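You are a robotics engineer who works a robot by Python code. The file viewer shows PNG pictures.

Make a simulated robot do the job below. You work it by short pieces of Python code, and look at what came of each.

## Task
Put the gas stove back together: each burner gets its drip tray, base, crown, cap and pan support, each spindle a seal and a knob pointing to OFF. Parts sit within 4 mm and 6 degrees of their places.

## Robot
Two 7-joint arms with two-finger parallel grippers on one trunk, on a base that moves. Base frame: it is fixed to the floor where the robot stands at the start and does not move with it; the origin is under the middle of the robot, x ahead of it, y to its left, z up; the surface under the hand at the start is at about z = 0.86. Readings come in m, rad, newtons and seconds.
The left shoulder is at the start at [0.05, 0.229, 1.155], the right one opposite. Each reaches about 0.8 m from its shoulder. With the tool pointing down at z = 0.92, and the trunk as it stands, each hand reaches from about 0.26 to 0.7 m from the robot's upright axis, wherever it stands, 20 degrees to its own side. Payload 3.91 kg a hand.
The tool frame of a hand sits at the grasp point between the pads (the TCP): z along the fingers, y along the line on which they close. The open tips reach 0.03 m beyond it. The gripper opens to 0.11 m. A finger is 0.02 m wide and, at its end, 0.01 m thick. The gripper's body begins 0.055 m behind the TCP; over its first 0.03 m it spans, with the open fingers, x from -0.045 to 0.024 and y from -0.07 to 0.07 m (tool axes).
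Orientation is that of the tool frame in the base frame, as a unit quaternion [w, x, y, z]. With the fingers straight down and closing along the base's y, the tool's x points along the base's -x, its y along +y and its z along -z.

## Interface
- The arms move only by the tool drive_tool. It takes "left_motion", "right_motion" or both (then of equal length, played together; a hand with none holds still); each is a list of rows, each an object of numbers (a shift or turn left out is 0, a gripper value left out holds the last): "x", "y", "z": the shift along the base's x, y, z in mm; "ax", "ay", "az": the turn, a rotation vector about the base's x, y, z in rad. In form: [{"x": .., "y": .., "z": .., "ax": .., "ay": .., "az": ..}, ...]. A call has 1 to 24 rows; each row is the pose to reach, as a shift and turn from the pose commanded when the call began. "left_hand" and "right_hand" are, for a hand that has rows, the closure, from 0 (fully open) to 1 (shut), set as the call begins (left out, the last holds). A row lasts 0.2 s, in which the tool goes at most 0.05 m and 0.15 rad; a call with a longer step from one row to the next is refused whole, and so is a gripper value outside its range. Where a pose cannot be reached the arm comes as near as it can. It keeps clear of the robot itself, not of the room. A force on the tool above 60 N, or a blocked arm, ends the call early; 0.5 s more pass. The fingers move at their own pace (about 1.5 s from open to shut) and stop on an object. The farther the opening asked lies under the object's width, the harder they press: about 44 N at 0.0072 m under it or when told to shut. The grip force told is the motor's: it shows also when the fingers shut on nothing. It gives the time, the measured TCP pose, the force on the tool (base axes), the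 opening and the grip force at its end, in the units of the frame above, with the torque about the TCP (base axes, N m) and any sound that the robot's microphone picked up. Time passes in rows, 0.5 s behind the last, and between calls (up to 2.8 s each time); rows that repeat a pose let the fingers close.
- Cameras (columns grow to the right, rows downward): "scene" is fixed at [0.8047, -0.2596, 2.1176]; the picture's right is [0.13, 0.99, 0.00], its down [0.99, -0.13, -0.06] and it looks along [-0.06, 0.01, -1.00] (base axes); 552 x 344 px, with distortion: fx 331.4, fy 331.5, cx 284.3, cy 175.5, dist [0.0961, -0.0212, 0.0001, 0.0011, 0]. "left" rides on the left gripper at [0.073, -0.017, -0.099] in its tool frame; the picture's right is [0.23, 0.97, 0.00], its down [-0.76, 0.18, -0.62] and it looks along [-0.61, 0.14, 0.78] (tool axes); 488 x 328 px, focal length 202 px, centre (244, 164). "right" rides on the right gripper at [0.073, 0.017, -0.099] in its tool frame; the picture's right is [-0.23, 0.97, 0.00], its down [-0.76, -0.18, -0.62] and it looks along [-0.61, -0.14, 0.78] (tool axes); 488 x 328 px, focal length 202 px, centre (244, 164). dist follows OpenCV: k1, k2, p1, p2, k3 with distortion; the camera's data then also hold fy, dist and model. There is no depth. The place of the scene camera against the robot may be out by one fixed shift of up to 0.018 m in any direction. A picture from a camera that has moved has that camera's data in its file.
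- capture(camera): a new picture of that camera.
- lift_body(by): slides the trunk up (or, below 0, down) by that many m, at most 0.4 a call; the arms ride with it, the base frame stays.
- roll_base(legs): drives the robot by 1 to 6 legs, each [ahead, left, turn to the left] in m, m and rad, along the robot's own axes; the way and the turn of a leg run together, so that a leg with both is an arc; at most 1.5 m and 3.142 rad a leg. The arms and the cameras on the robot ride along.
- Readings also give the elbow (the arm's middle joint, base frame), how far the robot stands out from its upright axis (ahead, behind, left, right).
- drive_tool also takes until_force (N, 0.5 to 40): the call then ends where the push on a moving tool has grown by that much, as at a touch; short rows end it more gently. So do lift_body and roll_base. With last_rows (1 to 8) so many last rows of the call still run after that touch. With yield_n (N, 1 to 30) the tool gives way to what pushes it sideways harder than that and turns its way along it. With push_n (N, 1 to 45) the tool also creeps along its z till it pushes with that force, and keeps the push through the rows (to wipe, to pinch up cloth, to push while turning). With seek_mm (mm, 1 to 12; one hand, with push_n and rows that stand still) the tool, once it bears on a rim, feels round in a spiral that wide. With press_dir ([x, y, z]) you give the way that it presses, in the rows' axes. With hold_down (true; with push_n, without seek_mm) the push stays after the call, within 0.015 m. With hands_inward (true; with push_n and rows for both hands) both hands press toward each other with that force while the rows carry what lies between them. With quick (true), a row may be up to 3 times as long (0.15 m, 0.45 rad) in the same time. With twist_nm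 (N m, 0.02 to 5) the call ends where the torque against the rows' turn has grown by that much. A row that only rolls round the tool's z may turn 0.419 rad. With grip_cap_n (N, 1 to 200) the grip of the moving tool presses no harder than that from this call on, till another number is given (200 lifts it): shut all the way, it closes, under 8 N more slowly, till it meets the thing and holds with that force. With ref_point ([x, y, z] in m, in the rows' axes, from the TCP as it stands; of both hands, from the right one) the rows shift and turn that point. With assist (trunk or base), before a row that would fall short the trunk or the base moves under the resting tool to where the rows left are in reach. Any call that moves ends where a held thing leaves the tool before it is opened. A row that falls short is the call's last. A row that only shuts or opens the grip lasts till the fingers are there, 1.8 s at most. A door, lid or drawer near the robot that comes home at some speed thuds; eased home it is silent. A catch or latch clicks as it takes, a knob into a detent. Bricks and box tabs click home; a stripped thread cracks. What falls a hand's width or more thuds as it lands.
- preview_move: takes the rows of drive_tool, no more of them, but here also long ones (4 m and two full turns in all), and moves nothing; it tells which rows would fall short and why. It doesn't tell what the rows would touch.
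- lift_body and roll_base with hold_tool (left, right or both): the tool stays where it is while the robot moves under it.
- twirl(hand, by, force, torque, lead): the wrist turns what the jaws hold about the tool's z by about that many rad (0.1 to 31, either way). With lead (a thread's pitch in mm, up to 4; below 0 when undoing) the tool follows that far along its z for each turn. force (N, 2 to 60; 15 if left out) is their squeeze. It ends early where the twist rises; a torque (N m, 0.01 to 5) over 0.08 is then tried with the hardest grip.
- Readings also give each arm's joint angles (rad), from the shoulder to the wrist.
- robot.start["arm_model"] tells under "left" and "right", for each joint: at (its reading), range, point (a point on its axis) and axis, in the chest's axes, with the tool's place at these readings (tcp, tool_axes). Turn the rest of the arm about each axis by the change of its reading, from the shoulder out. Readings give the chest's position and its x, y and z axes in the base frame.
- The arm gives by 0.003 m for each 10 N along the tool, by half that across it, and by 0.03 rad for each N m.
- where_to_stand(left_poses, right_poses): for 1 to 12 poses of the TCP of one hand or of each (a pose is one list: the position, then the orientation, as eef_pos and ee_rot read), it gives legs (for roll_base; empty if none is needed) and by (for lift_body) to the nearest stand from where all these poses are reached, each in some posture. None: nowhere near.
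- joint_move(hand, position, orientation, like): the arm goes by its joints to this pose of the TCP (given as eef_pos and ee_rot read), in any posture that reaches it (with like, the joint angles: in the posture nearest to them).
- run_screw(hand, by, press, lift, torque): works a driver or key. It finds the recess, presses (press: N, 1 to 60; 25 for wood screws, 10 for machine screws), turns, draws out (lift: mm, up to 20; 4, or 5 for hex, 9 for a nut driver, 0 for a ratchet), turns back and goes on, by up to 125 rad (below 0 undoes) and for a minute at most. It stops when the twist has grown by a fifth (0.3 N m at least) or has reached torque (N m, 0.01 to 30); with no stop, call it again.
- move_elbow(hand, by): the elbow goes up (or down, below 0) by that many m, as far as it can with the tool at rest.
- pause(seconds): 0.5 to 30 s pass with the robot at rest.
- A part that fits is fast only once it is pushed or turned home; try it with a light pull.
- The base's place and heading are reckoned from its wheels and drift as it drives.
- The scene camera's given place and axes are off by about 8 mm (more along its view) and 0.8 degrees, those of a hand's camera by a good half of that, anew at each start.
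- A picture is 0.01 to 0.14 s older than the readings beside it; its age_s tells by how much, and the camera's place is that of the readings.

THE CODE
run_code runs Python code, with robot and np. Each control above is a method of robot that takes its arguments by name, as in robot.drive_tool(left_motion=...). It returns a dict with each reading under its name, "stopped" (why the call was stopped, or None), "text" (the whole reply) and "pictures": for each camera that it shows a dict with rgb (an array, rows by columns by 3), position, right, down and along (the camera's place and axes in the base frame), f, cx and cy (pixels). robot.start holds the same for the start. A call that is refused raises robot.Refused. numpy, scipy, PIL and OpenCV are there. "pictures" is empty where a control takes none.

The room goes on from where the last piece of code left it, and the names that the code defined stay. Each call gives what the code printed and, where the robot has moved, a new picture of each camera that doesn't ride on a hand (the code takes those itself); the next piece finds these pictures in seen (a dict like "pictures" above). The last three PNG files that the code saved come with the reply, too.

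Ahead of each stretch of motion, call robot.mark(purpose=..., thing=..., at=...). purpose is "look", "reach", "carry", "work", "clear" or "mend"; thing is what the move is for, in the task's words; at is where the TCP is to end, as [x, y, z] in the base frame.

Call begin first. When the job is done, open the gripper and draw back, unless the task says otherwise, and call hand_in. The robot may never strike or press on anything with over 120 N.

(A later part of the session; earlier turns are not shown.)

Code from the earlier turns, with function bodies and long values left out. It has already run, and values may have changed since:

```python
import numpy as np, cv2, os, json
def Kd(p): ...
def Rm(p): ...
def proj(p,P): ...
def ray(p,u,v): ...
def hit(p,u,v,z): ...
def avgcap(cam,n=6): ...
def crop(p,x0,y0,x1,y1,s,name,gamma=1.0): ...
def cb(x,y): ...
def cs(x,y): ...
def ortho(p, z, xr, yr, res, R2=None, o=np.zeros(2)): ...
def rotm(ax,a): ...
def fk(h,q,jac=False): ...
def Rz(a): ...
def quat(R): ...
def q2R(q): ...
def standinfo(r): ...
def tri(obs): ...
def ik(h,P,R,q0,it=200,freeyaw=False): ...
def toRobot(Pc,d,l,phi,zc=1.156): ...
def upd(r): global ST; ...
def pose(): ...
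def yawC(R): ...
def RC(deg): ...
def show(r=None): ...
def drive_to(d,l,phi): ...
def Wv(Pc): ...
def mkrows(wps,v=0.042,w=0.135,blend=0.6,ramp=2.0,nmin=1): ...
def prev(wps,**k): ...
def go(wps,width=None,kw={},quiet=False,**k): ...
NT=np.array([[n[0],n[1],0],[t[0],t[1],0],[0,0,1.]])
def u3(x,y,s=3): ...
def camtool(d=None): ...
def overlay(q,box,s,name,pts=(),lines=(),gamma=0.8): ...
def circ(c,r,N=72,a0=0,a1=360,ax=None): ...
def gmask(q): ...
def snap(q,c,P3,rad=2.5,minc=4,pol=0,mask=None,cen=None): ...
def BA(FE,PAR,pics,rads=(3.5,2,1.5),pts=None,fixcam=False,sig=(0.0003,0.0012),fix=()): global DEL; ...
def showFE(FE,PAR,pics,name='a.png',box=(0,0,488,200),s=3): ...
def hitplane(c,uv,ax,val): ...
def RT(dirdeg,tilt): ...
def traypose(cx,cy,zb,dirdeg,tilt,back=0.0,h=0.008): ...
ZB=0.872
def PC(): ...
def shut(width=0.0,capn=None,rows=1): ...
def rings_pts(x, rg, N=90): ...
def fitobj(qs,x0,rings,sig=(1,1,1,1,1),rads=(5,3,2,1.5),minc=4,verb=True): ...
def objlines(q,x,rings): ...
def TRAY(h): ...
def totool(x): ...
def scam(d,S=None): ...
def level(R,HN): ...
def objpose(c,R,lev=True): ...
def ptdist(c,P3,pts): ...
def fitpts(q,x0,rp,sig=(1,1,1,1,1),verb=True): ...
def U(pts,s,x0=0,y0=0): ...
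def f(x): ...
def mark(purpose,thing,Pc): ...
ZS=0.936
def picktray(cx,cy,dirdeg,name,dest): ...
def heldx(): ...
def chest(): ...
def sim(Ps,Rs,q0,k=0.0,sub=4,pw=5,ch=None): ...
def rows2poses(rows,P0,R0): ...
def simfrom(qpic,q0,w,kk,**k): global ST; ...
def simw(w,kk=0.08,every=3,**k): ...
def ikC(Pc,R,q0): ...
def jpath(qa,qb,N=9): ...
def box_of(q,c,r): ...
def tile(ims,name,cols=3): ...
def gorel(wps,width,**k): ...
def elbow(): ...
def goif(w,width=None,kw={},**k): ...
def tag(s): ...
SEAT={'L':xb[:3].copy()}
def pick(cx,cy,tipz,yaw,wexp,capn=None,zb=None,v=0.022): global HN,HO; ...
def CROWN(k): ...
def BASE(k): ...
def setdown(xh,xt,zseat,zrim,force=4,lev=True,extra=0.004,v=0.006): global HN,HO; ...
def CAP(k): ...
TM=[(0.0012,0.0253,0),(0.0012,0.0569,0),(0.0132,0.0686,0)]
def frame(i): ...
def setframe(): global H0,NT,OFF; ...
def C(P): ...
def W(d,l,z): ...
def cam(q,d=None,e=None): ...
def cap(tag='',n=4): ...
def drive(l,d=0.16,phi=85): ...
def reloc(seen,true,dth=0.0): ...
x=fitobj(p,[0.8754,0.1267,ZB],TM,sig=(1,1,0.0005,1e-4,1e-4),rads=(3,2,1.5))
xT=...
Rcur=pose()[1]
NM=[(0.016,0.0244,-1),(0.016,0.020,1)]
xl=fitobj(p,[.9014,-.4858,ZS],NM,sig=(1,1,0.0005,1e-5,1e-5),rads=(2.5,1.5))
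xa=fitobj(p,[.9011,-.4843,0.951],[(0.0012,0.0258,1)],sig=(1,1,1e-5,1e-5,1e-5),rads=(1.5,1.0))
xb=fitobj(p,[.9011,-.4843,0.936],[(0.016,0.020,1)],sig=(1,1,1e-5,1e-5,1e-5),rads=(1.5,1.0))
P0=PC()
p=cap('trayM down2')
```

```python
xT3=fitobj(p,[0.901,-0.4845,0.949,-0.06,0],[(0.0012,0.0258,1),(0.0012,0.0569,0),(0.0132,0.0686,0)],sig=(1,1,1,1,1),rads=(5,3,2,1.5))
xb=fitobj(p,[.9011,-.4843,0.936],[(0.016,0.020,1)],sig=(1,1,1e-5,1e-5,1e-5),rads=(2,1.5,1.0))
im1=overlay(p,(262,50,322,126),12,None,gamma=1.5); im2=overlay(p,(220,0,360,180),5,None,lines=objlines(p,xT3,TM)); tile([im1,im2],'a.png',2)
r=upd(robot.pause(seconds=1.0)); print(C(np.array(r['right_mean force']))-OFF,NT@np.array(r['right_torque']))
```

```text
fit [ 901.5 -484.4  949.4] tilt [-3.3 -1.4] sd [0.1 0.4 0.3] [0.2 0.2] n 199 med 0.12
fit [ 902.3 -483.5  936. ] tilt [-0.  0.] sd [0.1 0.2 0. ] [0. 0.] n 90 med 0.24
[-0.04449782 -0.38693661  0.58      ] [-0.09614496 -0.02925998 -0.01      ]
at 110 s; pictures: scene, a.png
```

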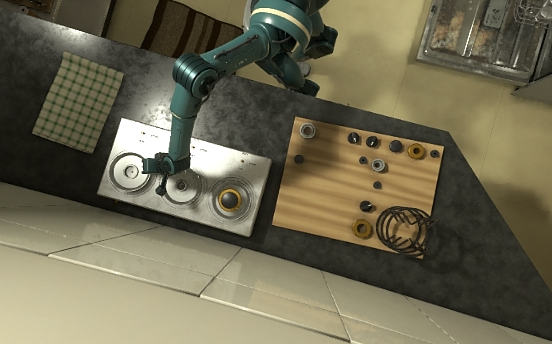

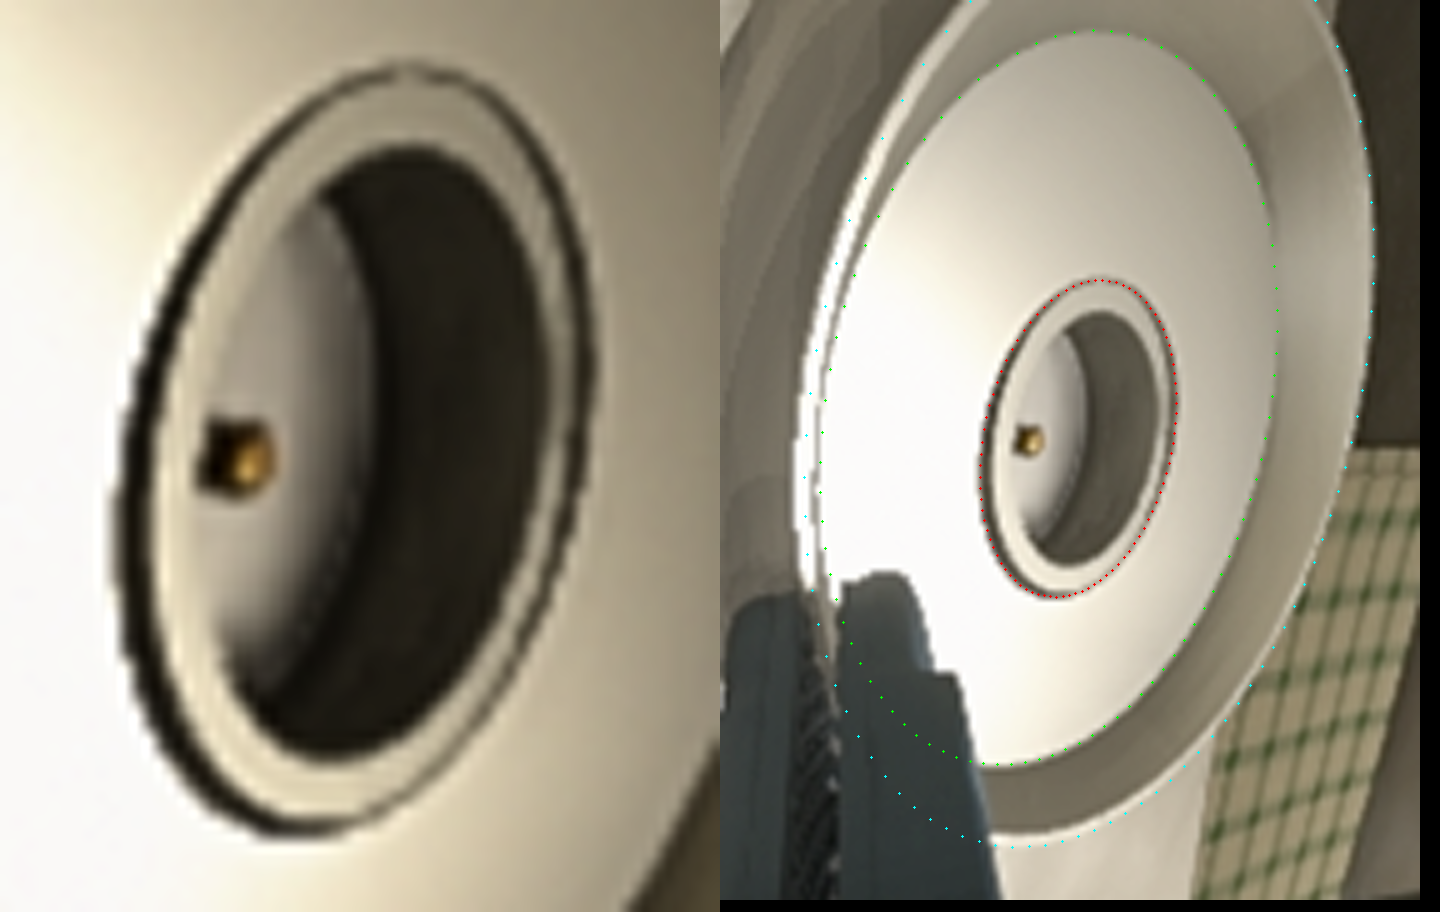

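```python
P0=PC(); u=np.array([0.31,-0.95,0]); Rcur=pose()[1]
go([(P0+0.0016*u+[0,0,0.0015],Rcur),(P0+0.0016*u+[0,0,-0.002],Rcur),(P0+0.001*u+[0,0,-0.012],Rcur)],kw=dict(until_force=3.5),v=0.0025,blend=0.2,ramp=1)
p=cap('trayM down3'); print(heldx().round(4))
overlay(p,(200,0,380,180),5,'a.png',gamma=1.3);
```

```text
t 112.3 stop stopped in row 8 (right hand): the force on the tool changed by as much as was asked; the commanded pose now lies on the row's line, as far along as the tool got C [ 0.8739 -0.4056  0.9662] yaw -162.0 tilt [ 12.84 -37.25] F [-0.2, -0.9, 2.2] T [-0.05, 0.1, 0.02] w 0.0038 43.9 q [0.623, 2.313, -2.124, 1.435, -1.482, 0.658, 0.415]
[ 0.901  -0.4844  0.9355 -0.003   0.003 ]
at 112 s; pictures: scene, a.png
```

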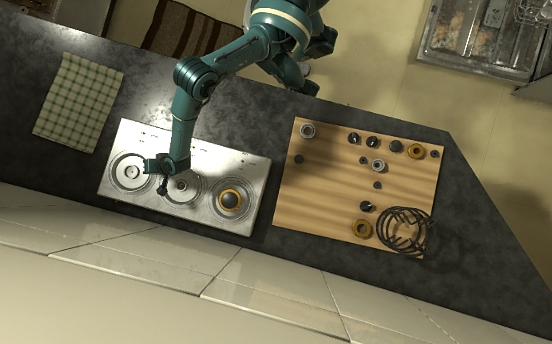

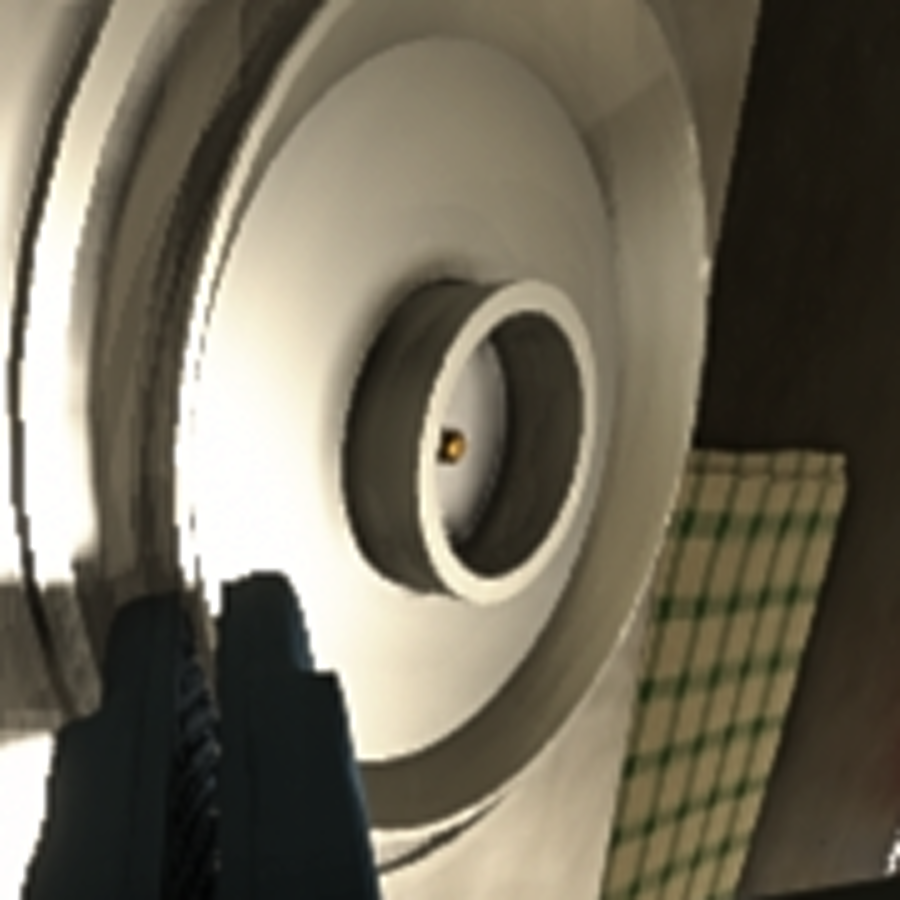

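```python
reloc(np.array([0.9015,-0.4845]),np.array([0.9018,-0.4828]))
P0=PC(); R0_=pose()[1]; zt=NT@R0_[:,2]
mark('clear','medium drip tray',P0-0.045*zt)
gorel([(P0-0.045*zt,R0_)],0.008,v=0.025)
mark('reach','small burner base',(0.6445,0.356,0.912))
w=[((0.85,-0.27,1.04),RT(-55,35)),((0.80,-0.05,1.045),RT(-30,20)),((0.66,0.30,1.01),-82),((0.6445,0.356,0.962),-80)]
goif(w,width=0.066,blend=0.8,v=0.046); print(elbow())
p=cap('baseS pre')
x=fitobj(p,[0.6445,0.356,ZB],BASE(0.012),sig=(1,1,0.0003,1e-5,1e-5),rads=(4,3,2,1.5))
overlay(p,(0,0,488,240),3,'a.png',lines=objlines(p,x,BASE(0.012)));
```

```text
frame 0.0 [0.3 1.7 0. ]
t 113.7 stop None C [ 0.8618 -0.3728  0.9984] yaw -161.8 tilt [ 13.06 -36.96] F [0.1, 0.0, 0.7] T [0.01, 0.01, -0.01] w 0.009 0.1 q [0.506, 2.4, -1.988, 1.562, -1.475, 0.712, 0.443]
rows 20 min elbow z 1.157 max err 0.5695 max dq 3.08
20 rows: right hand would fall short: row 6, 7, 8, 9, 10, 11, 12, 13, 14, 15, 16, 17, 18, 19, 20 (row 6: joint 1, 2 at its end (1 is at the shoulder); short by 0.01 m and 0.017 rad; another posture of the arm reaches the last pose; with assist the robot looks for a place from which the rows are in reach)
Traceback (most recent call last):
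  File "code72", line 8, in <module>
    goif(w,width=0.066,blend=0.8,v=0.046); print(elbow())
    ~~~~^^^^^^^^^^^^^^^^^^^^^^^^^^^^^^^^^
  File "code46", line 4, in goif
    assert 'every row' in r['text'] and o[:,10].max()<0.004 and o[:,9].min()>1.0, 'path'
           ^^^^^^^^^^^^^^^^^^^^^^^^^^^^^^^^^^^^^^^^^^^^^^^^^^^^^^^^^^^^^^^^^^^^^
AssertionError: path
at 114 s; pictures: scene
```

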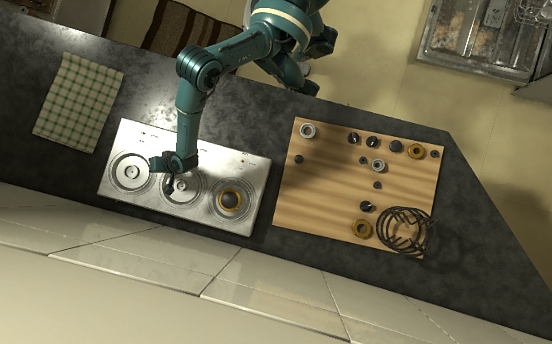

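```python
w=[((0.88,-0.25,1.035),RT(-65,27)),((0.86,-0.02,1.04),RT(-38,10)),((0.68,0.31,1.01),-85),((0.6445,0.356,0.962),-80)]
goif(w,width=0.066,blend=0.8,v=0.046); print(elbow())
p=cap('baseS pre')
x=fitobj(p,[0.6445,0.356,ZB],BASE(0.012),sig=(1,1,0.0003,1e-5,1e-5),rads=(4,3,2,1.5))
overlay(p,(0,0,488,240),3,'a.png',lines=objlines(p,x,BASE(0.012)));
```

```text
rows 20 min elbow z 1.272 max err 0.0007 max dq 0.27
20 rows: every row is in reach
t 118.2 stop None C [0.6461 0.3548 0.9617] yaw -80.1 tilt [-0.19 -0.05] F [0.9, -0.4, -0.9] T [-0.03, 0.04, 0.01] w 0.0657 0.1 q [-0.913, 2.286, 0.415, 1.342, -0.962, 1.126, -0.161]
[0.632 0.08  1.272]
fit [643.6 358.6 872. ] tilt [-0. -0.] sd [0.1 0.1 0.3] [0. 0.] n 177 med 0.26
at 118 s; pictures: scene, a.png
```

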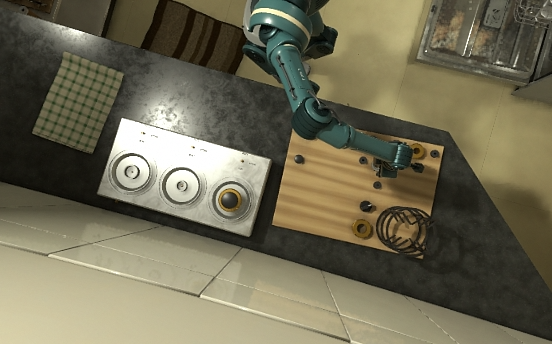

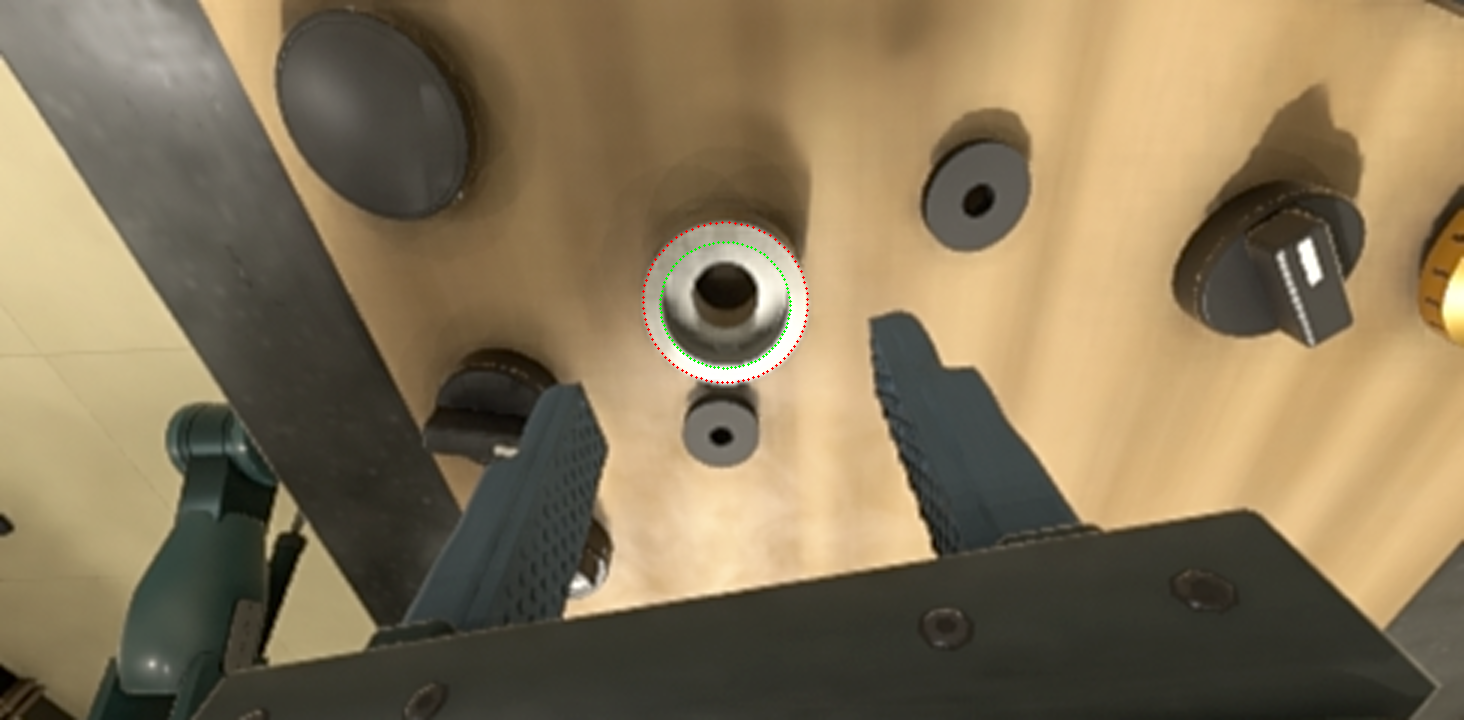

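```python
pick(x[0],x[1],0.8815,-80,0.045)
mark('carry','small burner base',(0.903,-0.303,0.979))
S_=np.array([0.9032,-0.3035,ZS])
w=[((x[0]+0.005,x[1]-0.005,0.985),-80),((0.80,0.14,1.05),-92),((0.885,-0.12,1.055),-105),((0.90,-0.27,1.045),-112),((S_[0],S_[1],1.022),-112)]
o=simw(w,v=0.046); print(o[:,1].max())
```

```text
t 119.6 stop None C [0.6434 0.359  0.9116] yaw -80.0 tilt [ 0.32 -0.07] F [-0.5, -0.2, 0.1] T [0.01, 0.03, -0.03] w 0.0657 0.1 q [-1.045, 2.313, 0.422, 1.311, -0.958, 1.014, -0.159]
t 120.8 stop None C [0.6436 0.3589 0.9116] yaw -80.0 tilt [ 0.32 -0.07] F [-0.1, 0.6, 0.7] T [-0.01, -0.01, 0.01] w 0.0449 44.0 q [-1.044, 2.313, 0.422, 1.312, -0.96, 1.014, -0.159]
object in tool frame [-0.1 -0.2 39.6]
[[-1.02  2.31  0.42  1.32 -0.96  1.04 -0.16  0.63  0.09  1.26  0.  ]
 [-0.62  2.13  0.26  1.47 -1.05  1.23 -0.15  0.66  0.01  1.28  0.  ]
 [ 0.12  1.91 -0.28  1.55 -1.22  1.43 -0.21  0.69 -0.1   1.26  0.  ]
 [ 0.53  2.14 -0.87  1.55 -1.07  1.35 -0.45  0.66 -0.17  1.3   0.  ]
 [ 0.73  2.3  -1.22  1.48 -1.    1.32 -0.68  0.62 -0.22  1.31  0.  ]
 [ 0.89  2.38 -1.48  1.27 -0.98  1.36 -0.93  0.61 -0.26  1.29  0.  ]
 [ 1.06  2.38 -1.7   0.98 -0.99  1.4  -1.17  0.6  -0.28  1.26  0.  ]
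 [ 1.08  2.37 -1.72  0.95 -0.99  1.39 -1.2   0.61 -0.28  1.25  0.  ]]
rows 20 min elbow z 1.254 max err 0.0008 max dq 0.3
2.3967024498009293
at 121 s; pictures: scene
```

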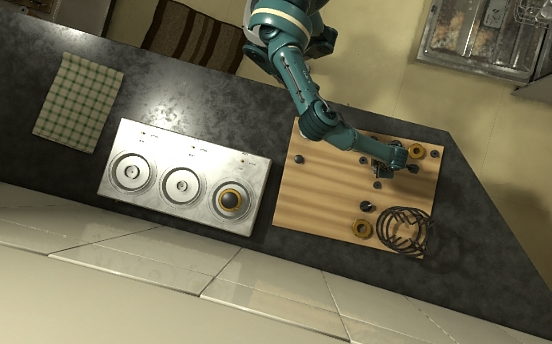

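```python
goif(w,v=0.046)
p=cap('baseS hover')
def NECK(k): return [(0.016,0.0304-k,0),(0.016,0.026-k,0)]
k=0.012
xh=fitobj(p,heldx(),BASE(k),sig=(1,1,0.0005,0.008,0.008),rads=(3,2,1.5)); print(heldx().round(4))
xr=fitobj(p,S_,[(0.0012,0.0569,0),(0.0132,0.0686,0)],sig=(1,1,0.002,1e-5,1e-5),rads=(4,3,2))
xt=fitobj(p,xr,[(0.016,0.0304-k,-1,10,130),(0.016,0.026-k,1,25,115)],sig=(0.002,0.002,0.0003,1e-5,1e-5),rads=(2,1.5))
overlay(p,(180,40,310,180),8,'a.png',lines=objlines(p,xh,BASE(k))+objlines(p,xt,NECK(k)),gamma=1.2);
```

```text
rows 20 min elbow z 1.254 max err 0.0008 max dq 0.3
20 rows: every row is in reach
t 125.2 stop None C [ 0.9028 -0.3028  1.0228] yaw -111.8 tilt [0.01 0.42] F [0.2, 0.4, 0.2] T [-0.01, -0.01, 0.0] w 0.0449 43.4 q [1.073, 2.368, -1.728, 0.942, -0.974, 1.395, -1.21]
fit [ 903.1 -302.9  982.6] tilt [ 1. -0.] sd [0.3 0.3 0.4] [0.4 0.4] n 120 med 0.35
[ 0.9028 -0.3027  0.9832  0.0109  0.003 ]
fit [ 904.2 -302.2  935.9] tilt [-0.  0.] sd [0.1 0.1 0.5] [0. 0.] n 99 med 0.27
fit [ 904.7 -301.5  935.9] tilt [-0.  0.] sd [0.1 0.1 0.3] [0. 0.] n 78 med 0.06
at 125 s; pictures: scene, a.png
```

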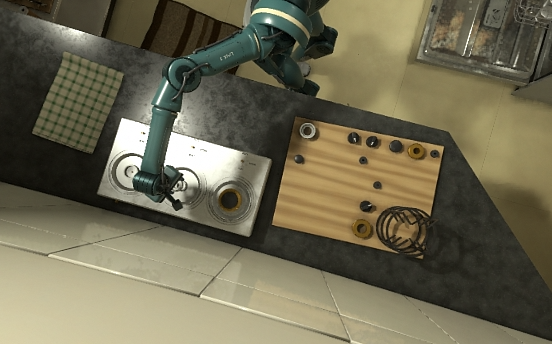

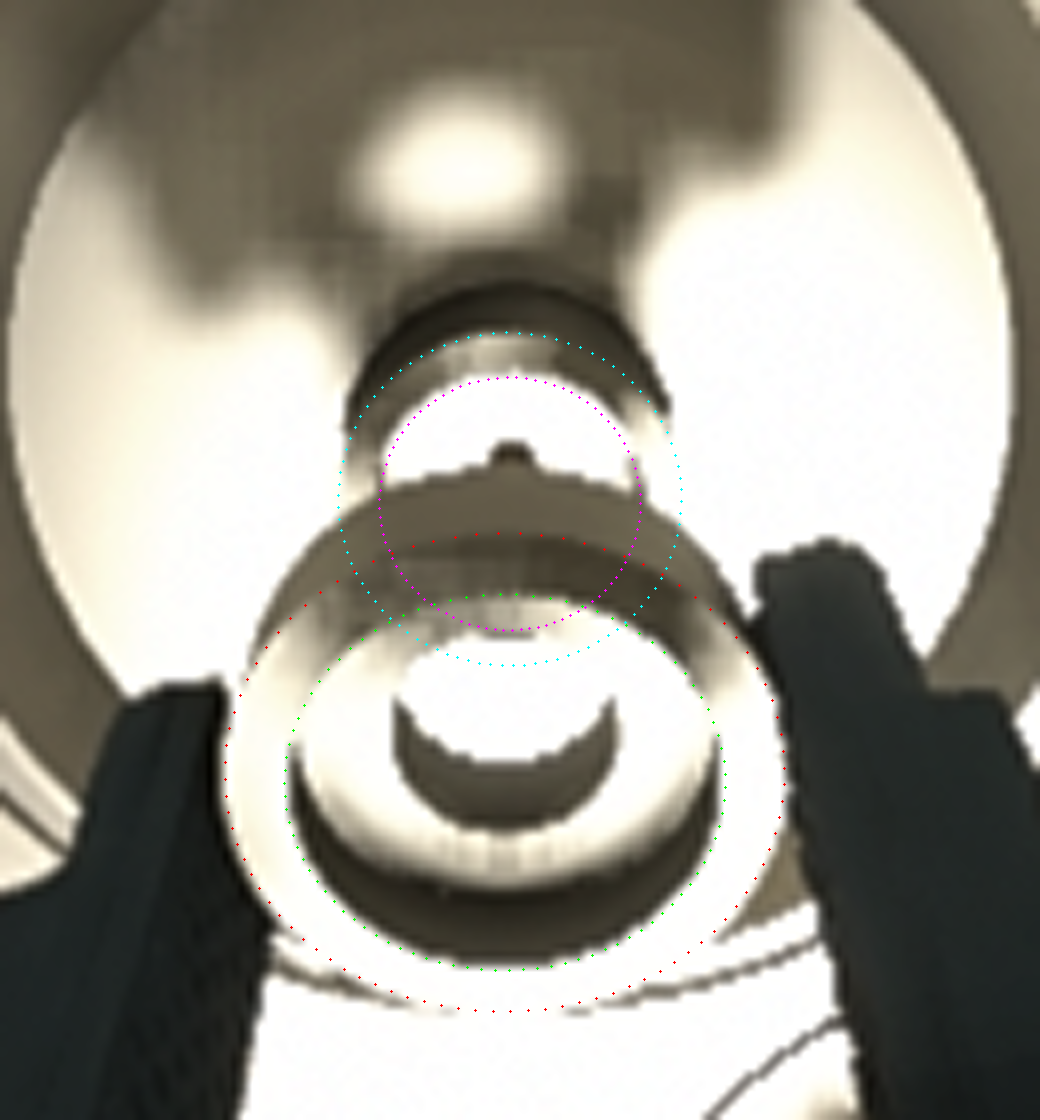

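```python
h=setdown(np.r_[xh[:3],0.008,0.001],[0.9045,-0.3017],0.940,0.952)
p=cap('baseS down')
overlay(p,(150,0,350,200),4,'a.png',lines=objlines(p,h,BASE(k)),gamma=1.2);
```

```text
t 127.9 stop stopped in row 10 (right hand): the force on the tool changed by as much as was asked; the commanded pose now lies on the row's line, as far along as the tool got C [ 0.9053 -0.3037  0.9815] yaw -111.8 tilt [0.02 0.26] F [-0.4, 0.7, 0.2] T [-0.01, 0.01, 0.0] w 0.0449 44.1 q [1.15, 2.337, -1.822, 0.953, -0.991, 1.314, -1.199]
part at [ 905.6 -304.   941.3] seat 940.0 tilt [0.3 0.1]
at 128 s; pictures: scene, a.png
```

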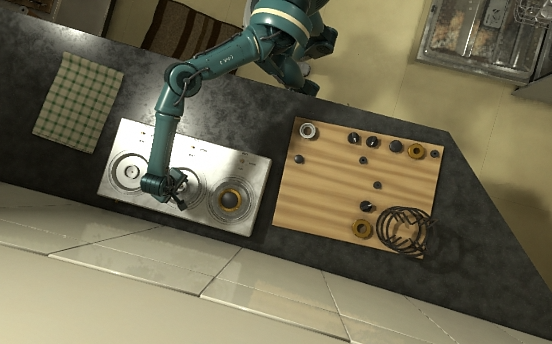

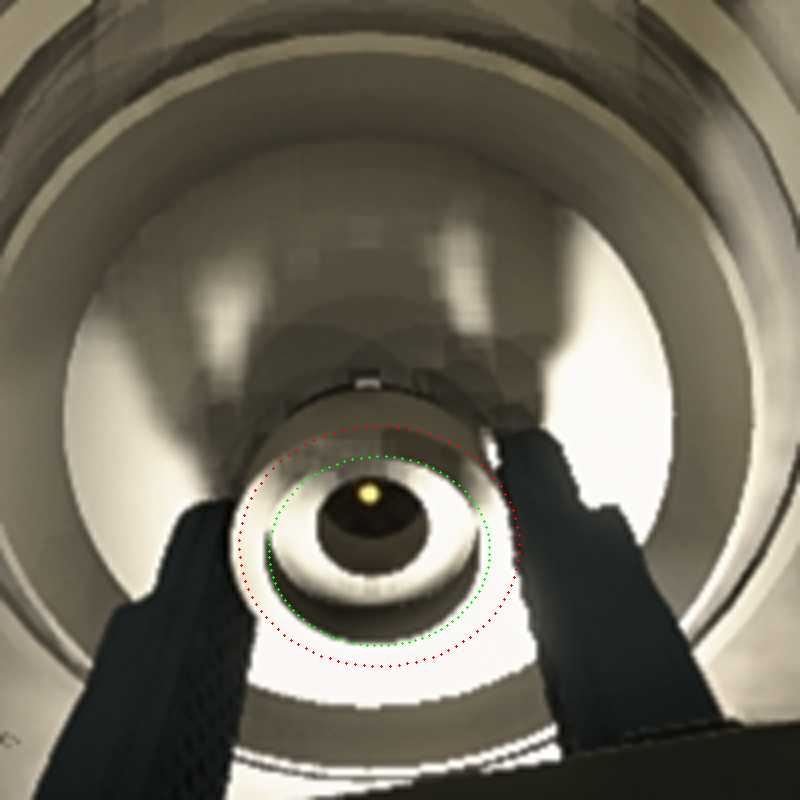

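```python
P0=PC()
mark('clear','small burner base',P0+[0,0,0.05])
gorel([(P0+[0,0.005,0.05],-112)],0.076,v=0.03)
p=cap('baseS seated')
xb=fitobj(p,[0.9045,-0.3025,0.940],BASE(k),sig=(1,1,0.001,0.01,0.01),rads=(3,2,1.5)); SEAT['S']=xb[:3].copy()
im1=overlay(p,(150,20,350,190),4,None,lines=objlines(p,xb,BASE(k)),gamma=1.2)
mark('reach','small burner crown',(0.559,0.481,0.908))
w=[((0.885,-0.12,1.045),-105),((0.78,0.16,1.04),-90),((0.58,0.44,1.0),-70),((0.559,0.481,0.96),-68)]
o=simw(w,v=0.046)
goif(w,v=0.046,blend=0.8); print(elbow())
p=cap('crownS pre')
x=fitobj(p,[0.559,0.481,ZB],CROWN(k),sig=(1,1,0.0003,1e-5,1e-5),rads=(4,3,2,1.5))
im2=overlay(p,(150,20,350,190),4,None,lines=objlines(p,x,CROWN(k))); tile([im1,im2],'a.png',2)
```

```text
t 129.7 stop None C [ 0.905  -0.297   1.0309] yaw -112.3 tilt [ 0.26 -0.31] F [-0.5, 0.3, -0.3] T [0.03, 0.01, 0.0] w 0.0757 0.0 q [1.04, 2.365, -1.709, 0.951, -0.963, 1.395, -1.185]
fit [ 905.5 -302.7  940.1] tilt [-0.1  0. ] sd [0.3 0.4 0.6] [0.5 0.5] n 86 med 0.12
[[ 1.02  2.38 -1.69  1.   -0.96  1.38 -1.16  0.61 -0.28  1.27  0.  ]
 [ 0.86  2.37 -1.49  1.3  -0.96  1.31 -0.92  0.61 -0.25  1.3   0.  ]
 [ 0.7   2.3  -1.23  1.52 -0.99  1.27 -0.67  0.62 -0.22  1.31  0.  ]
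 [ 0.5   2.15 -0.87  1.6  -1.06  1.3  -0.43  0.65 -0.16  1.3   0.  ]
 [ 0.06  1.93 -0.23  1.57 -1.21  1.41 -0.21  0.68 -0.09  1.26  0.  ]
 [-0.63  2.17  0.3   1.46 -1.03  1.25 -0.19  0.65  0.02  1.29  0.  ]
 [-1.01  2.48  0.53  1.13 -0.85  1.24 -0.29  0.59  0.13  1.28  0.  ]
 [-1.07  2.54  0.58  1.15 -0.87  1.18 -0.27  0.58  0.14  1.27  0.06]
 [-1.07  2.54  0.58  1.15 -0.87  1.18 -0.27  0.58  0.14  1.27  0.06]]
rows 22 min elbow z 1.265 max err 0.0551 max dq 0.29
rows 22 min elbow z 1.265 max err 0.0553 max dq 0.29
22 rows: every row is in reach
Traceback (most recent call last):
  File "code77", line 11, in <module>
    goif(w,v=0.046,blend=0.8); print(elbow())
    ~~~~^^^^^^^^^^^^^^^^^^^^^
  File "code46", line 4, in goif
    assert 'every row' in r['text'] and o[:,10].max()<0.004 and o[:,9].min()>1.0, 'path'
           ^^^^^^^^^^^^^^^^^^^^^^^^^^^^^^^^^^^^^^^^^^^^^^^^^^^^^^^^^^^^^^^^^^^^^
AssertionError: path
at 130 s; pictures: scene
```

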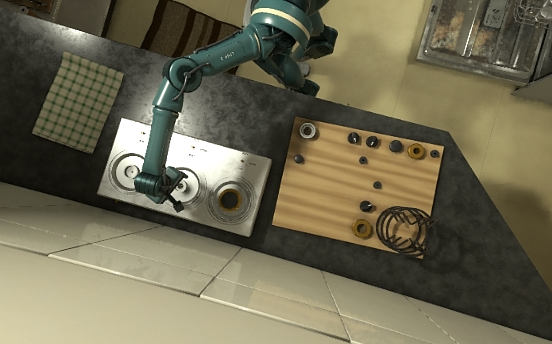

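```python
r=prev(w+[((0.559,0.481,0.907),-68)],v=0.046,blend=0.8)
if 'every row' in r['text']:
    go(w,v=0.046,blend=0.8); print(elbow())
    p=cap('crownS pre')
    x=fitobj(p,[0.559,0.481,ZB],CROWN(k),sig=(1,1,0.0003,1e-5,1e-5),rads=(4,3,2,1.5))
    im2=overlay(p,(150,20,350,190),4,None,lines=objlines(p,x,CROWN(k))); tile([im1,im2],'a.png',2)
```

```text
23 rows: every row is in reach
t 135.2 stop None C [0.5578 0.4807 0.9576] yaw -68.2 tilt [-0.33 -0.13] F [0.2, 0.2, -0.8] T [0.02, 0.01, 0.01] w 0.0757 0.1 q [1.414, 0.545, -1.176, 0.728, -1.892, 1.676, -0.323]
[0.561 0.181 1.122]
fit [557.8 479.8 872.1] tilt [-0.  0.] sd [0.1 0.1 0.3] [0. 0.] n 172 med 0.12
at 135 s; pictures: scene, a.png
```

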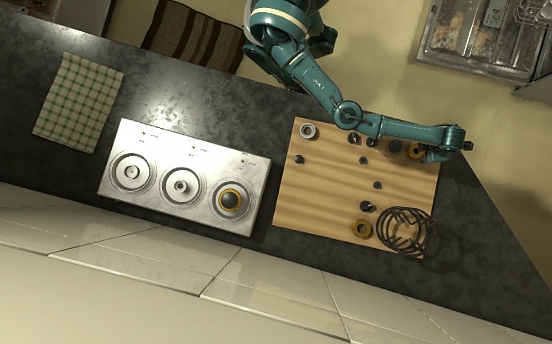

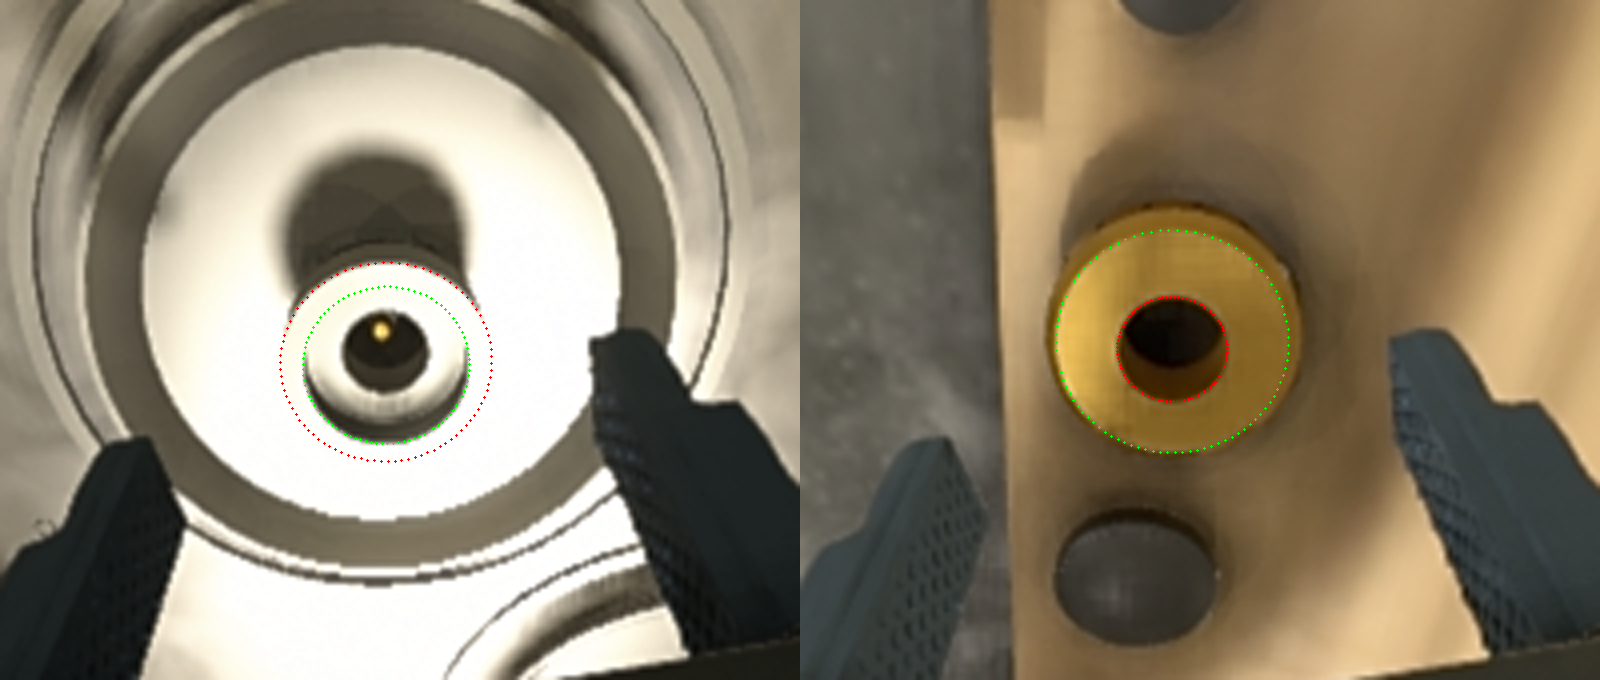

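```python
pick(x[0],x[1],0.8775,-68,0.0547)
mark('carry','small burner crown',(0.905,-0.303,0.995))
S_=SEAT['S']
w=[((x[0]+0.005,x[1]-0.01,0.975),-68),((0.78,0.16,1.045),-90),((0.885,-0.12,1.05),-105),((0.90,-0.27,1.045),-112),((S_[0],S_[1],1.03),-112)]
for kk in [0,0.1,0.3]: o=simw(w,kk=kk,v=0.046)
prev(w,v=0.046)
```

```text
t 136.5 stop None C [0.5573 0.4786 0.9101] yaw -67.8 tilt [0.27 0.12] F [-0.8, 0.1, -0.9] T [-0.02, 0.01, 0.0] w 0.0757 0.0 q [1.335, 0.536, -1.192, 0.717, -1.901, 1.583, -0.328]
t 137.6 stop None C [0.5585 0.4801 0.9074] yaw -67.8 tilt [0.21 0.26] F [0.7, -0.5, -0.1] T [0.03, 0.01, 0.01] w 0.0552 43.9 q [1.335, 0.536, -1.192, 0.716, -1.901, 1.581, -0.33]
object in tool frame [-0.1 -0.9 35.4]
[[ 1.35  0.55 -1.19  0.73 -1.9   1.6  -0.33  0.56  0.18  1.11  0.  ]
 [ 1.36  0.86 -1.12  1.15 -1.82  1.78 -0.16  0.63  0.12  1.12  0.  ]
 [ 1.29  1.25 -1.05  1.46 -1.69  1.8  -0.08  0.69  0.01  1.14  0.  ]
 [ 1.24  1.6  -1.04  1.57 -1.56  1.78 -0.16  0.7  -0.09  1.17  0.  ]
 [ 1.25  1.94 -1.14  1.6  -1.45  1.7  -0.31  0.68 -0.19  1.2   0.  ]
 [ 1.29  2.18 -1.26  1.5  -1.42  1.66 -0.54  0.64 -0.26  1.21  0.  ]
 [ 1.34  2.33 -1.35  1.28 -1.43  1.66 -0.8   0.61 -0.29  1.21  0.  ]
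 [ 1.39  2.37 -1.44  0.97 -1.46  1.64 -1.09  0.6  -0.3   1.2   0.  ]
 [ 1.4   2.37 -1.45  0.93 -1.47  1.64 -1.12  0.61 -0.3   1.2   0.  ]]
rows 23 min elbow z 1.105 max err 0.0002 max dq 0.17
[[ 1.35  0.55 -1.2   0.73 -1.89  1.6  -0.33  0.56  0.18  1.11  0.  ]
 [ 1.39  0.86 -1.17  1.15 -1.79  1.76 -0.15  0.63  0.11  1.13  0.  ]
 [ 1.35  1.26 -1.14  1.46 -1.66  1.78 -0.08  0.69  0.01  1.14  0.  ]
 [ 1.34  1.6  -1.14  1.57 -1.57  1.78 -0.16  0.7  -0.09  1.16  0.  ]
 [ 1.33  1.92 -1.18  1.6  -1.48  1.73 -0.31  0.68 -0.19  1.19  0.  ]
 [ 1.33  2.18 -1.27  1.5  -1.44  1.68 -0.54  0.64 -0.26  1.2   0.  ]
 [ 1.33  2.33 -1.35  1.28 -1.43  1.66 -0.8   0.61 -0.29  1.21  0.  ]
 [ 1.37  2.37 -1.46  0.97 -1.43  1.63 -1.09  0.6  -0.3   1.2   0.  ]
 [ 1.37  2.37 -1.47  0.93 -1.43  1.62 -1.13  0.61 -0.3   1.2   0.  ]]
rows 23 min elbow z 1.106 max err 0.0002 max dq 0.17
[[ 1.36  0.55 -1.22  0.73 -1.87  1.59 -0.32  0.56  0.18  1.11  0.  ]
 [ 1.43  0.88 -1.25  1.15 -1.74  1.73 -0.15  0.63  0.11  1.14  0.  ]
 [ 1.46  1.27 -1.29  1.46 -1.62  1.74 -0.07  0.69  0.01  1.15  0.  ]
 [ 1.49  1.6  -1.28  1.57 -1.57  1.78 -0.16  0.7  -0.09  1.16  0.  ]
 [ 1.44  1.91 -1.25  1.6  -1.52  1.77 -0.31  0.68 -0.19  1.18  0.  ]
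 [ 1.34  2.17 -1.27  1.5  -1.45  1.69 -0.53  0.64 -0.26  1.2   0.  ]
 [ 1.29  2.33 -1.37  1.28 -1.38  1.62 -0.8   0.61 -0.29  1.22  0.  ]
 [ 1.3   2.38 -1.5   0.97 -1.35  1.58 -1.1   0.6  -0.3   1.22  0.  ]
 [ 1.3   2.37 -1.53  0.93 -1.33  1.57 -1.14  0.6  -0.3   1.21  0.  ]]
rows 23 min elbow z 1.107 max err 0.0002 max dq 0.17
23 rows: every row is in reach
at 138 s; pictures: scene
```

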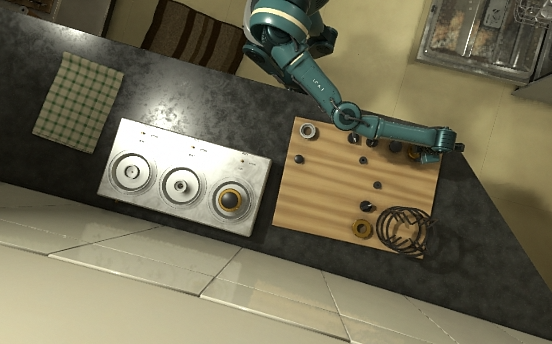

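```python
goif(w,v=0.046); print(elbow())
p=cap('crownS hover')
xh=fitobj(p,heldx(),CROWN(k),sig=(1,1,0.0005,0.008,0.008),rads=(3,2,1.5)); print(heldx().round(4))
xr=fitobj(p,np.r_[S_[:2],ZS],[(0.0012,0.0569,0),(0.0132,0.0686,0)],sig=(1,1,0.002,1e-5,1e-5),rads=(4,3,2))
xt=fitobj(p,np.r_[xr[:2]+[0.0005,0],0.940],[(0.024,0.0348-k,0,15,120),(0.024,0.030-k,0,30,105)],sig=(0.002,0.002,0.0003,1e-5,1e-5),rads=(2.5,2,1.5))
overlay(p,(180,40,310,180),8,'a.png',lines=objlines(p,xh,CROWN(k))+objlines(p,xt,BASE(k)),gamma=1.2);
```

```text
rows 23 min elbow z 1.106 max err 0.0002 max dq 0.17
23 rows: every row is in reach
t 142.6 stop None C [ 0.9055 -0.304   1.0323] yaw -112.0 tilt [-0.23  0.02] F [-0.2, 0.8, -1.6] T [0.02, 0.0, 0.01] w 0.0552 44.1 q [1.382, 2.365, -1.449, 0.915, -1.459, 1.646, -1.134]
[ 0.603 -0.297  1.196]
fit [ 904.9 -304.4  996.1] tilt [0.2 0.4] sd [0.2 0.2 0.3] [0.4 0.4] n 138 med 0.26
[ 0.9053 -0.3041  0.9969 -0.0012  0.0087]
fit [ 903.9 -302.4  936. ] tilt [-0.  0.] sd [0.1 0.2 0.6] [0. 0.] n 92 med 0.22
fit [ 904.5 -303.   940.1] tilt [0. 0.] sd [0.2 0.1 0.3] [0. 0.] n 170 med 0.29
at 143 s; pictures: scene, a.png
```

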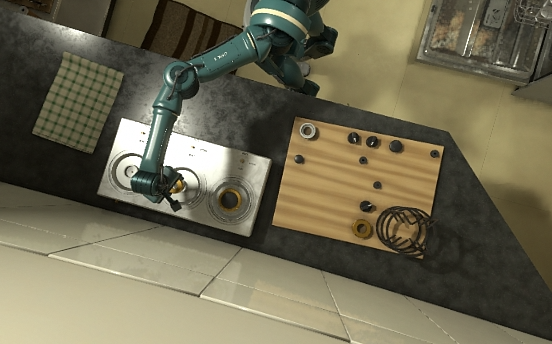

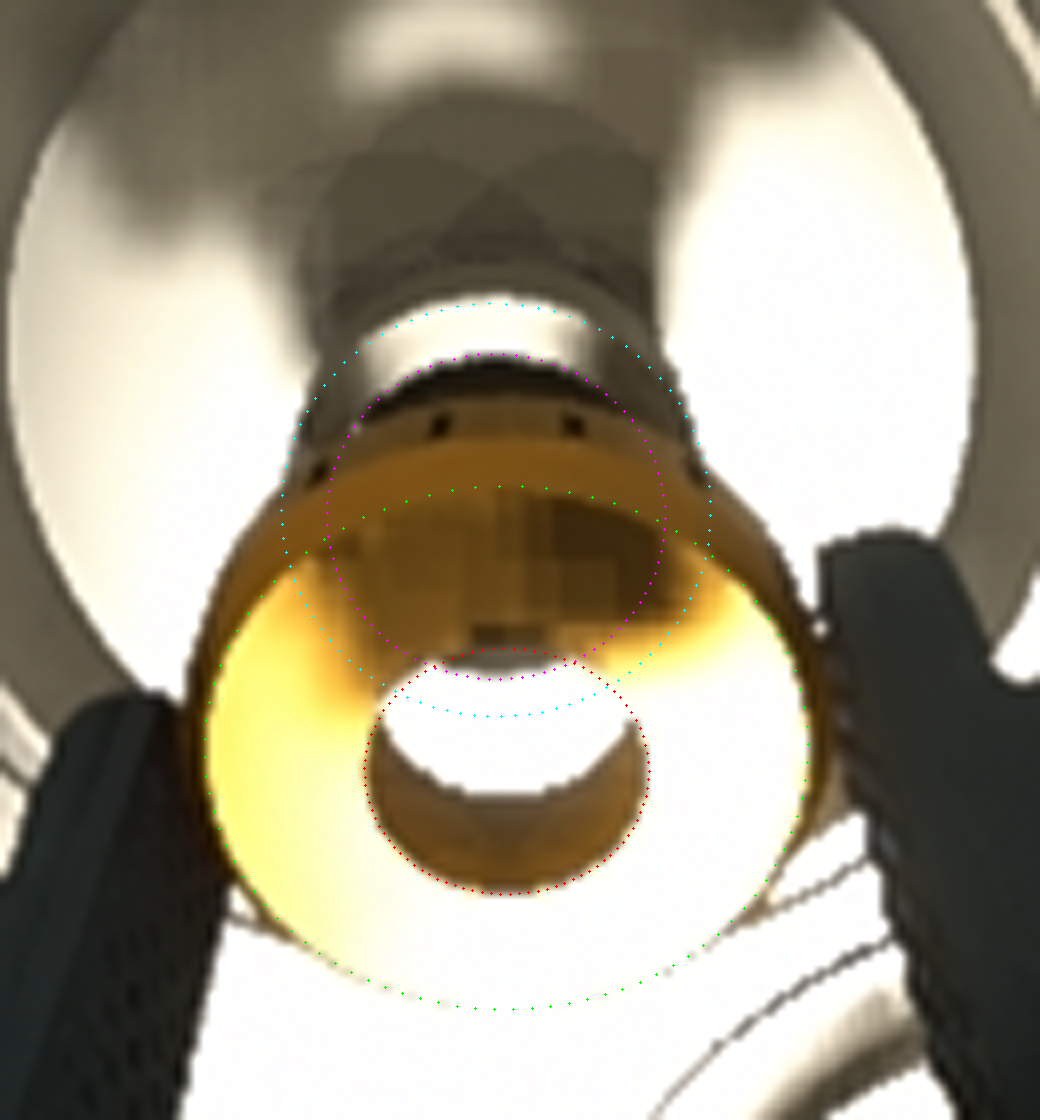

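```python
h=setdown(np.r_[xh[:3],0.001,0.006],[0.9045,-0.3026],0.960,0.964)
p=cap('crownS down')
def relcheck(p,h,rings):
    a=fitobj(p,h,rings,sig=(1,1,0.003,0.01,0.01),rads=(3,2,1.5),verb=False)
    b=fitobj(p,np.r_[h[:2],ZS],[(0.0012,0.0569,0),(0.0132,0.0686,0)],sig=(1,1,0.003,1e-5,1e-5),rads=(4,3,2),verb=False)
    print('part against tray',((a-b)[:3]*1e3).round(1),'tilt',np.degrees(a[3:]).round(1),'part',(a[:3]*1e3).round(1)); return a,b
a_,b_=relcheck(p,h,CROWN(k))
overlay(p,(150,0,350,200),4,'a.png',lines=objlines(p,a_,CROWN(k))+objlines(p,b_,TM[1:]),gamma=1.2);
```

```text
t 145.1 stop stopped in row 9 (right hand): the force on the tool changed by as much as was asked; the commanded pose now lies on the row's line, as far along as the tool got C [ 0.9053 -0.3016  0.9957] yaw -111.9 tilt [0.34 0.1 ] F [0.3, 0.3, 0.2] T [0.01, 0.0, 0.03] w 0.0552 43.6 q [1.452, 2.377, -1.538, 0.965, -1.473, 1.573, -1.107]
part at [ 905.1 -302.   959.5] seat 960.0 tilt [ 0.1 -0.2]
part against tray [ 0.5  0.9 23.9] tilt [ 0.  -0.1] part [ 905.  -302.   958.7]
at 145 s; pictures: scene, a.png
```

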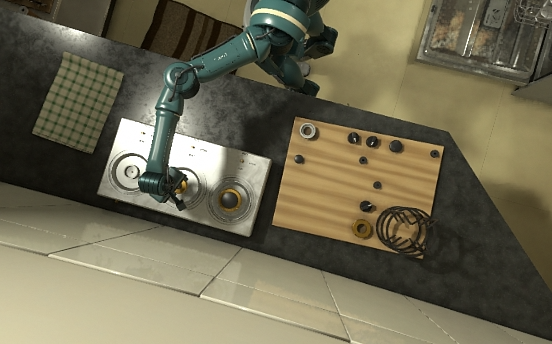

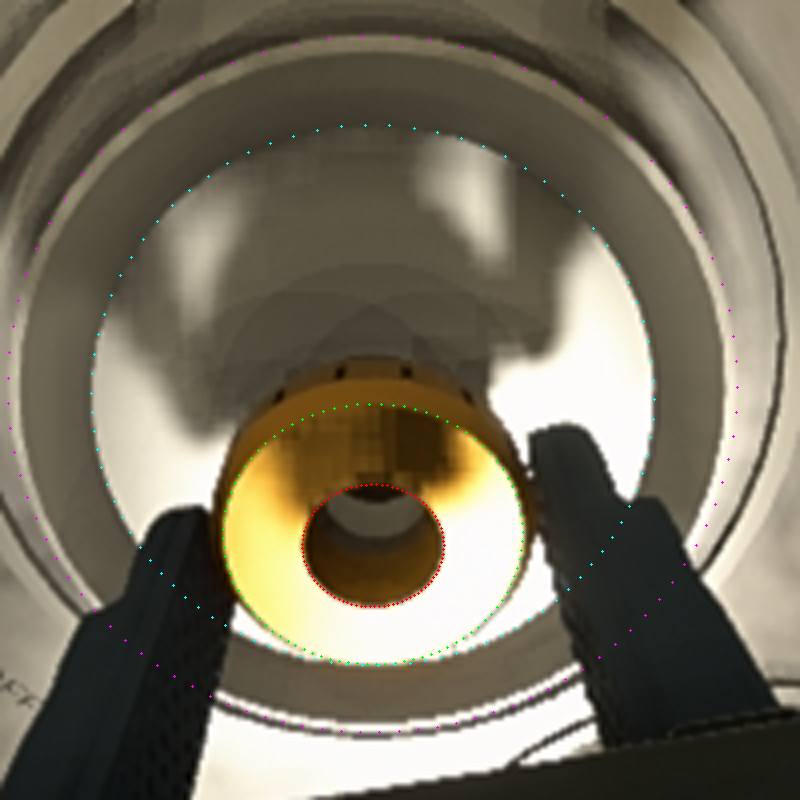

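```python
P0=PC(); SEAT['S']=np.array([0.905,-0.302,0.9595])
mark('clear','small burner crown',P0+[0,0,0.04])
gorel([(P0+[0,0.005,0.04],-112)],0.068,v=0.03)
mark('reach','small burner cap',(0.697,0.073,0.906))
w=[((0.85,-0.12,1.045),-102),((0.72,0.06,1.02),-90),((0.697,0.073,0.95),-88)]
goif(w,width=0.054,v=0.046,blend=0.7); print(elbow())
p=cap('capS pre')
x=fitobj(p,[0.697,0.073,ZB],[(0.010,0.0288-k,(0.6,0,-0.4))],sig=(1,1,0.0005,1e-5,1e-5),rads=(4,3,2,1.5))
overlay(p,(190,50,300,160),8,'a.png',lines=objlines(p,x,CAP(k)),gamma=0.7);
```

```text
t 146.9 stop None C [ 0.903  -0.2973  1.0363] yaw -111.9 tilt [0.34 0.1 ] F [-0.7, -0.1, -0.1] T [0.01, 0.01, -0.03] w 0.0674 0.0 q [1.361, 2.375, -1.443, 0.949, -1.436, 1.637, -1.108]
rows 13 min elbow z 1.204 max err 0.0002 max dq 0.15
13 rows: every row is in reach
t 149.9 stop None C [0.6984 0.0744 0.9505] yaw -88.1 tilt [ 0.05 -0.06] F [0.2, -0.6, -0.4] T [-0.01, -0.02, 0.0] w 0.0539 0.1 q [1.255, 2.04, -1.436, 2.079, -1.517, 1.377, -0.072]
[ 0.668 -0.219  1.198]
fit [696.4  72.6 872.2] tilt [-0. -0.] sd [0.2 0.3 0.5] [0. 0.] n 66 med 0.12
at 150 s; pictures: scene, a.png
```

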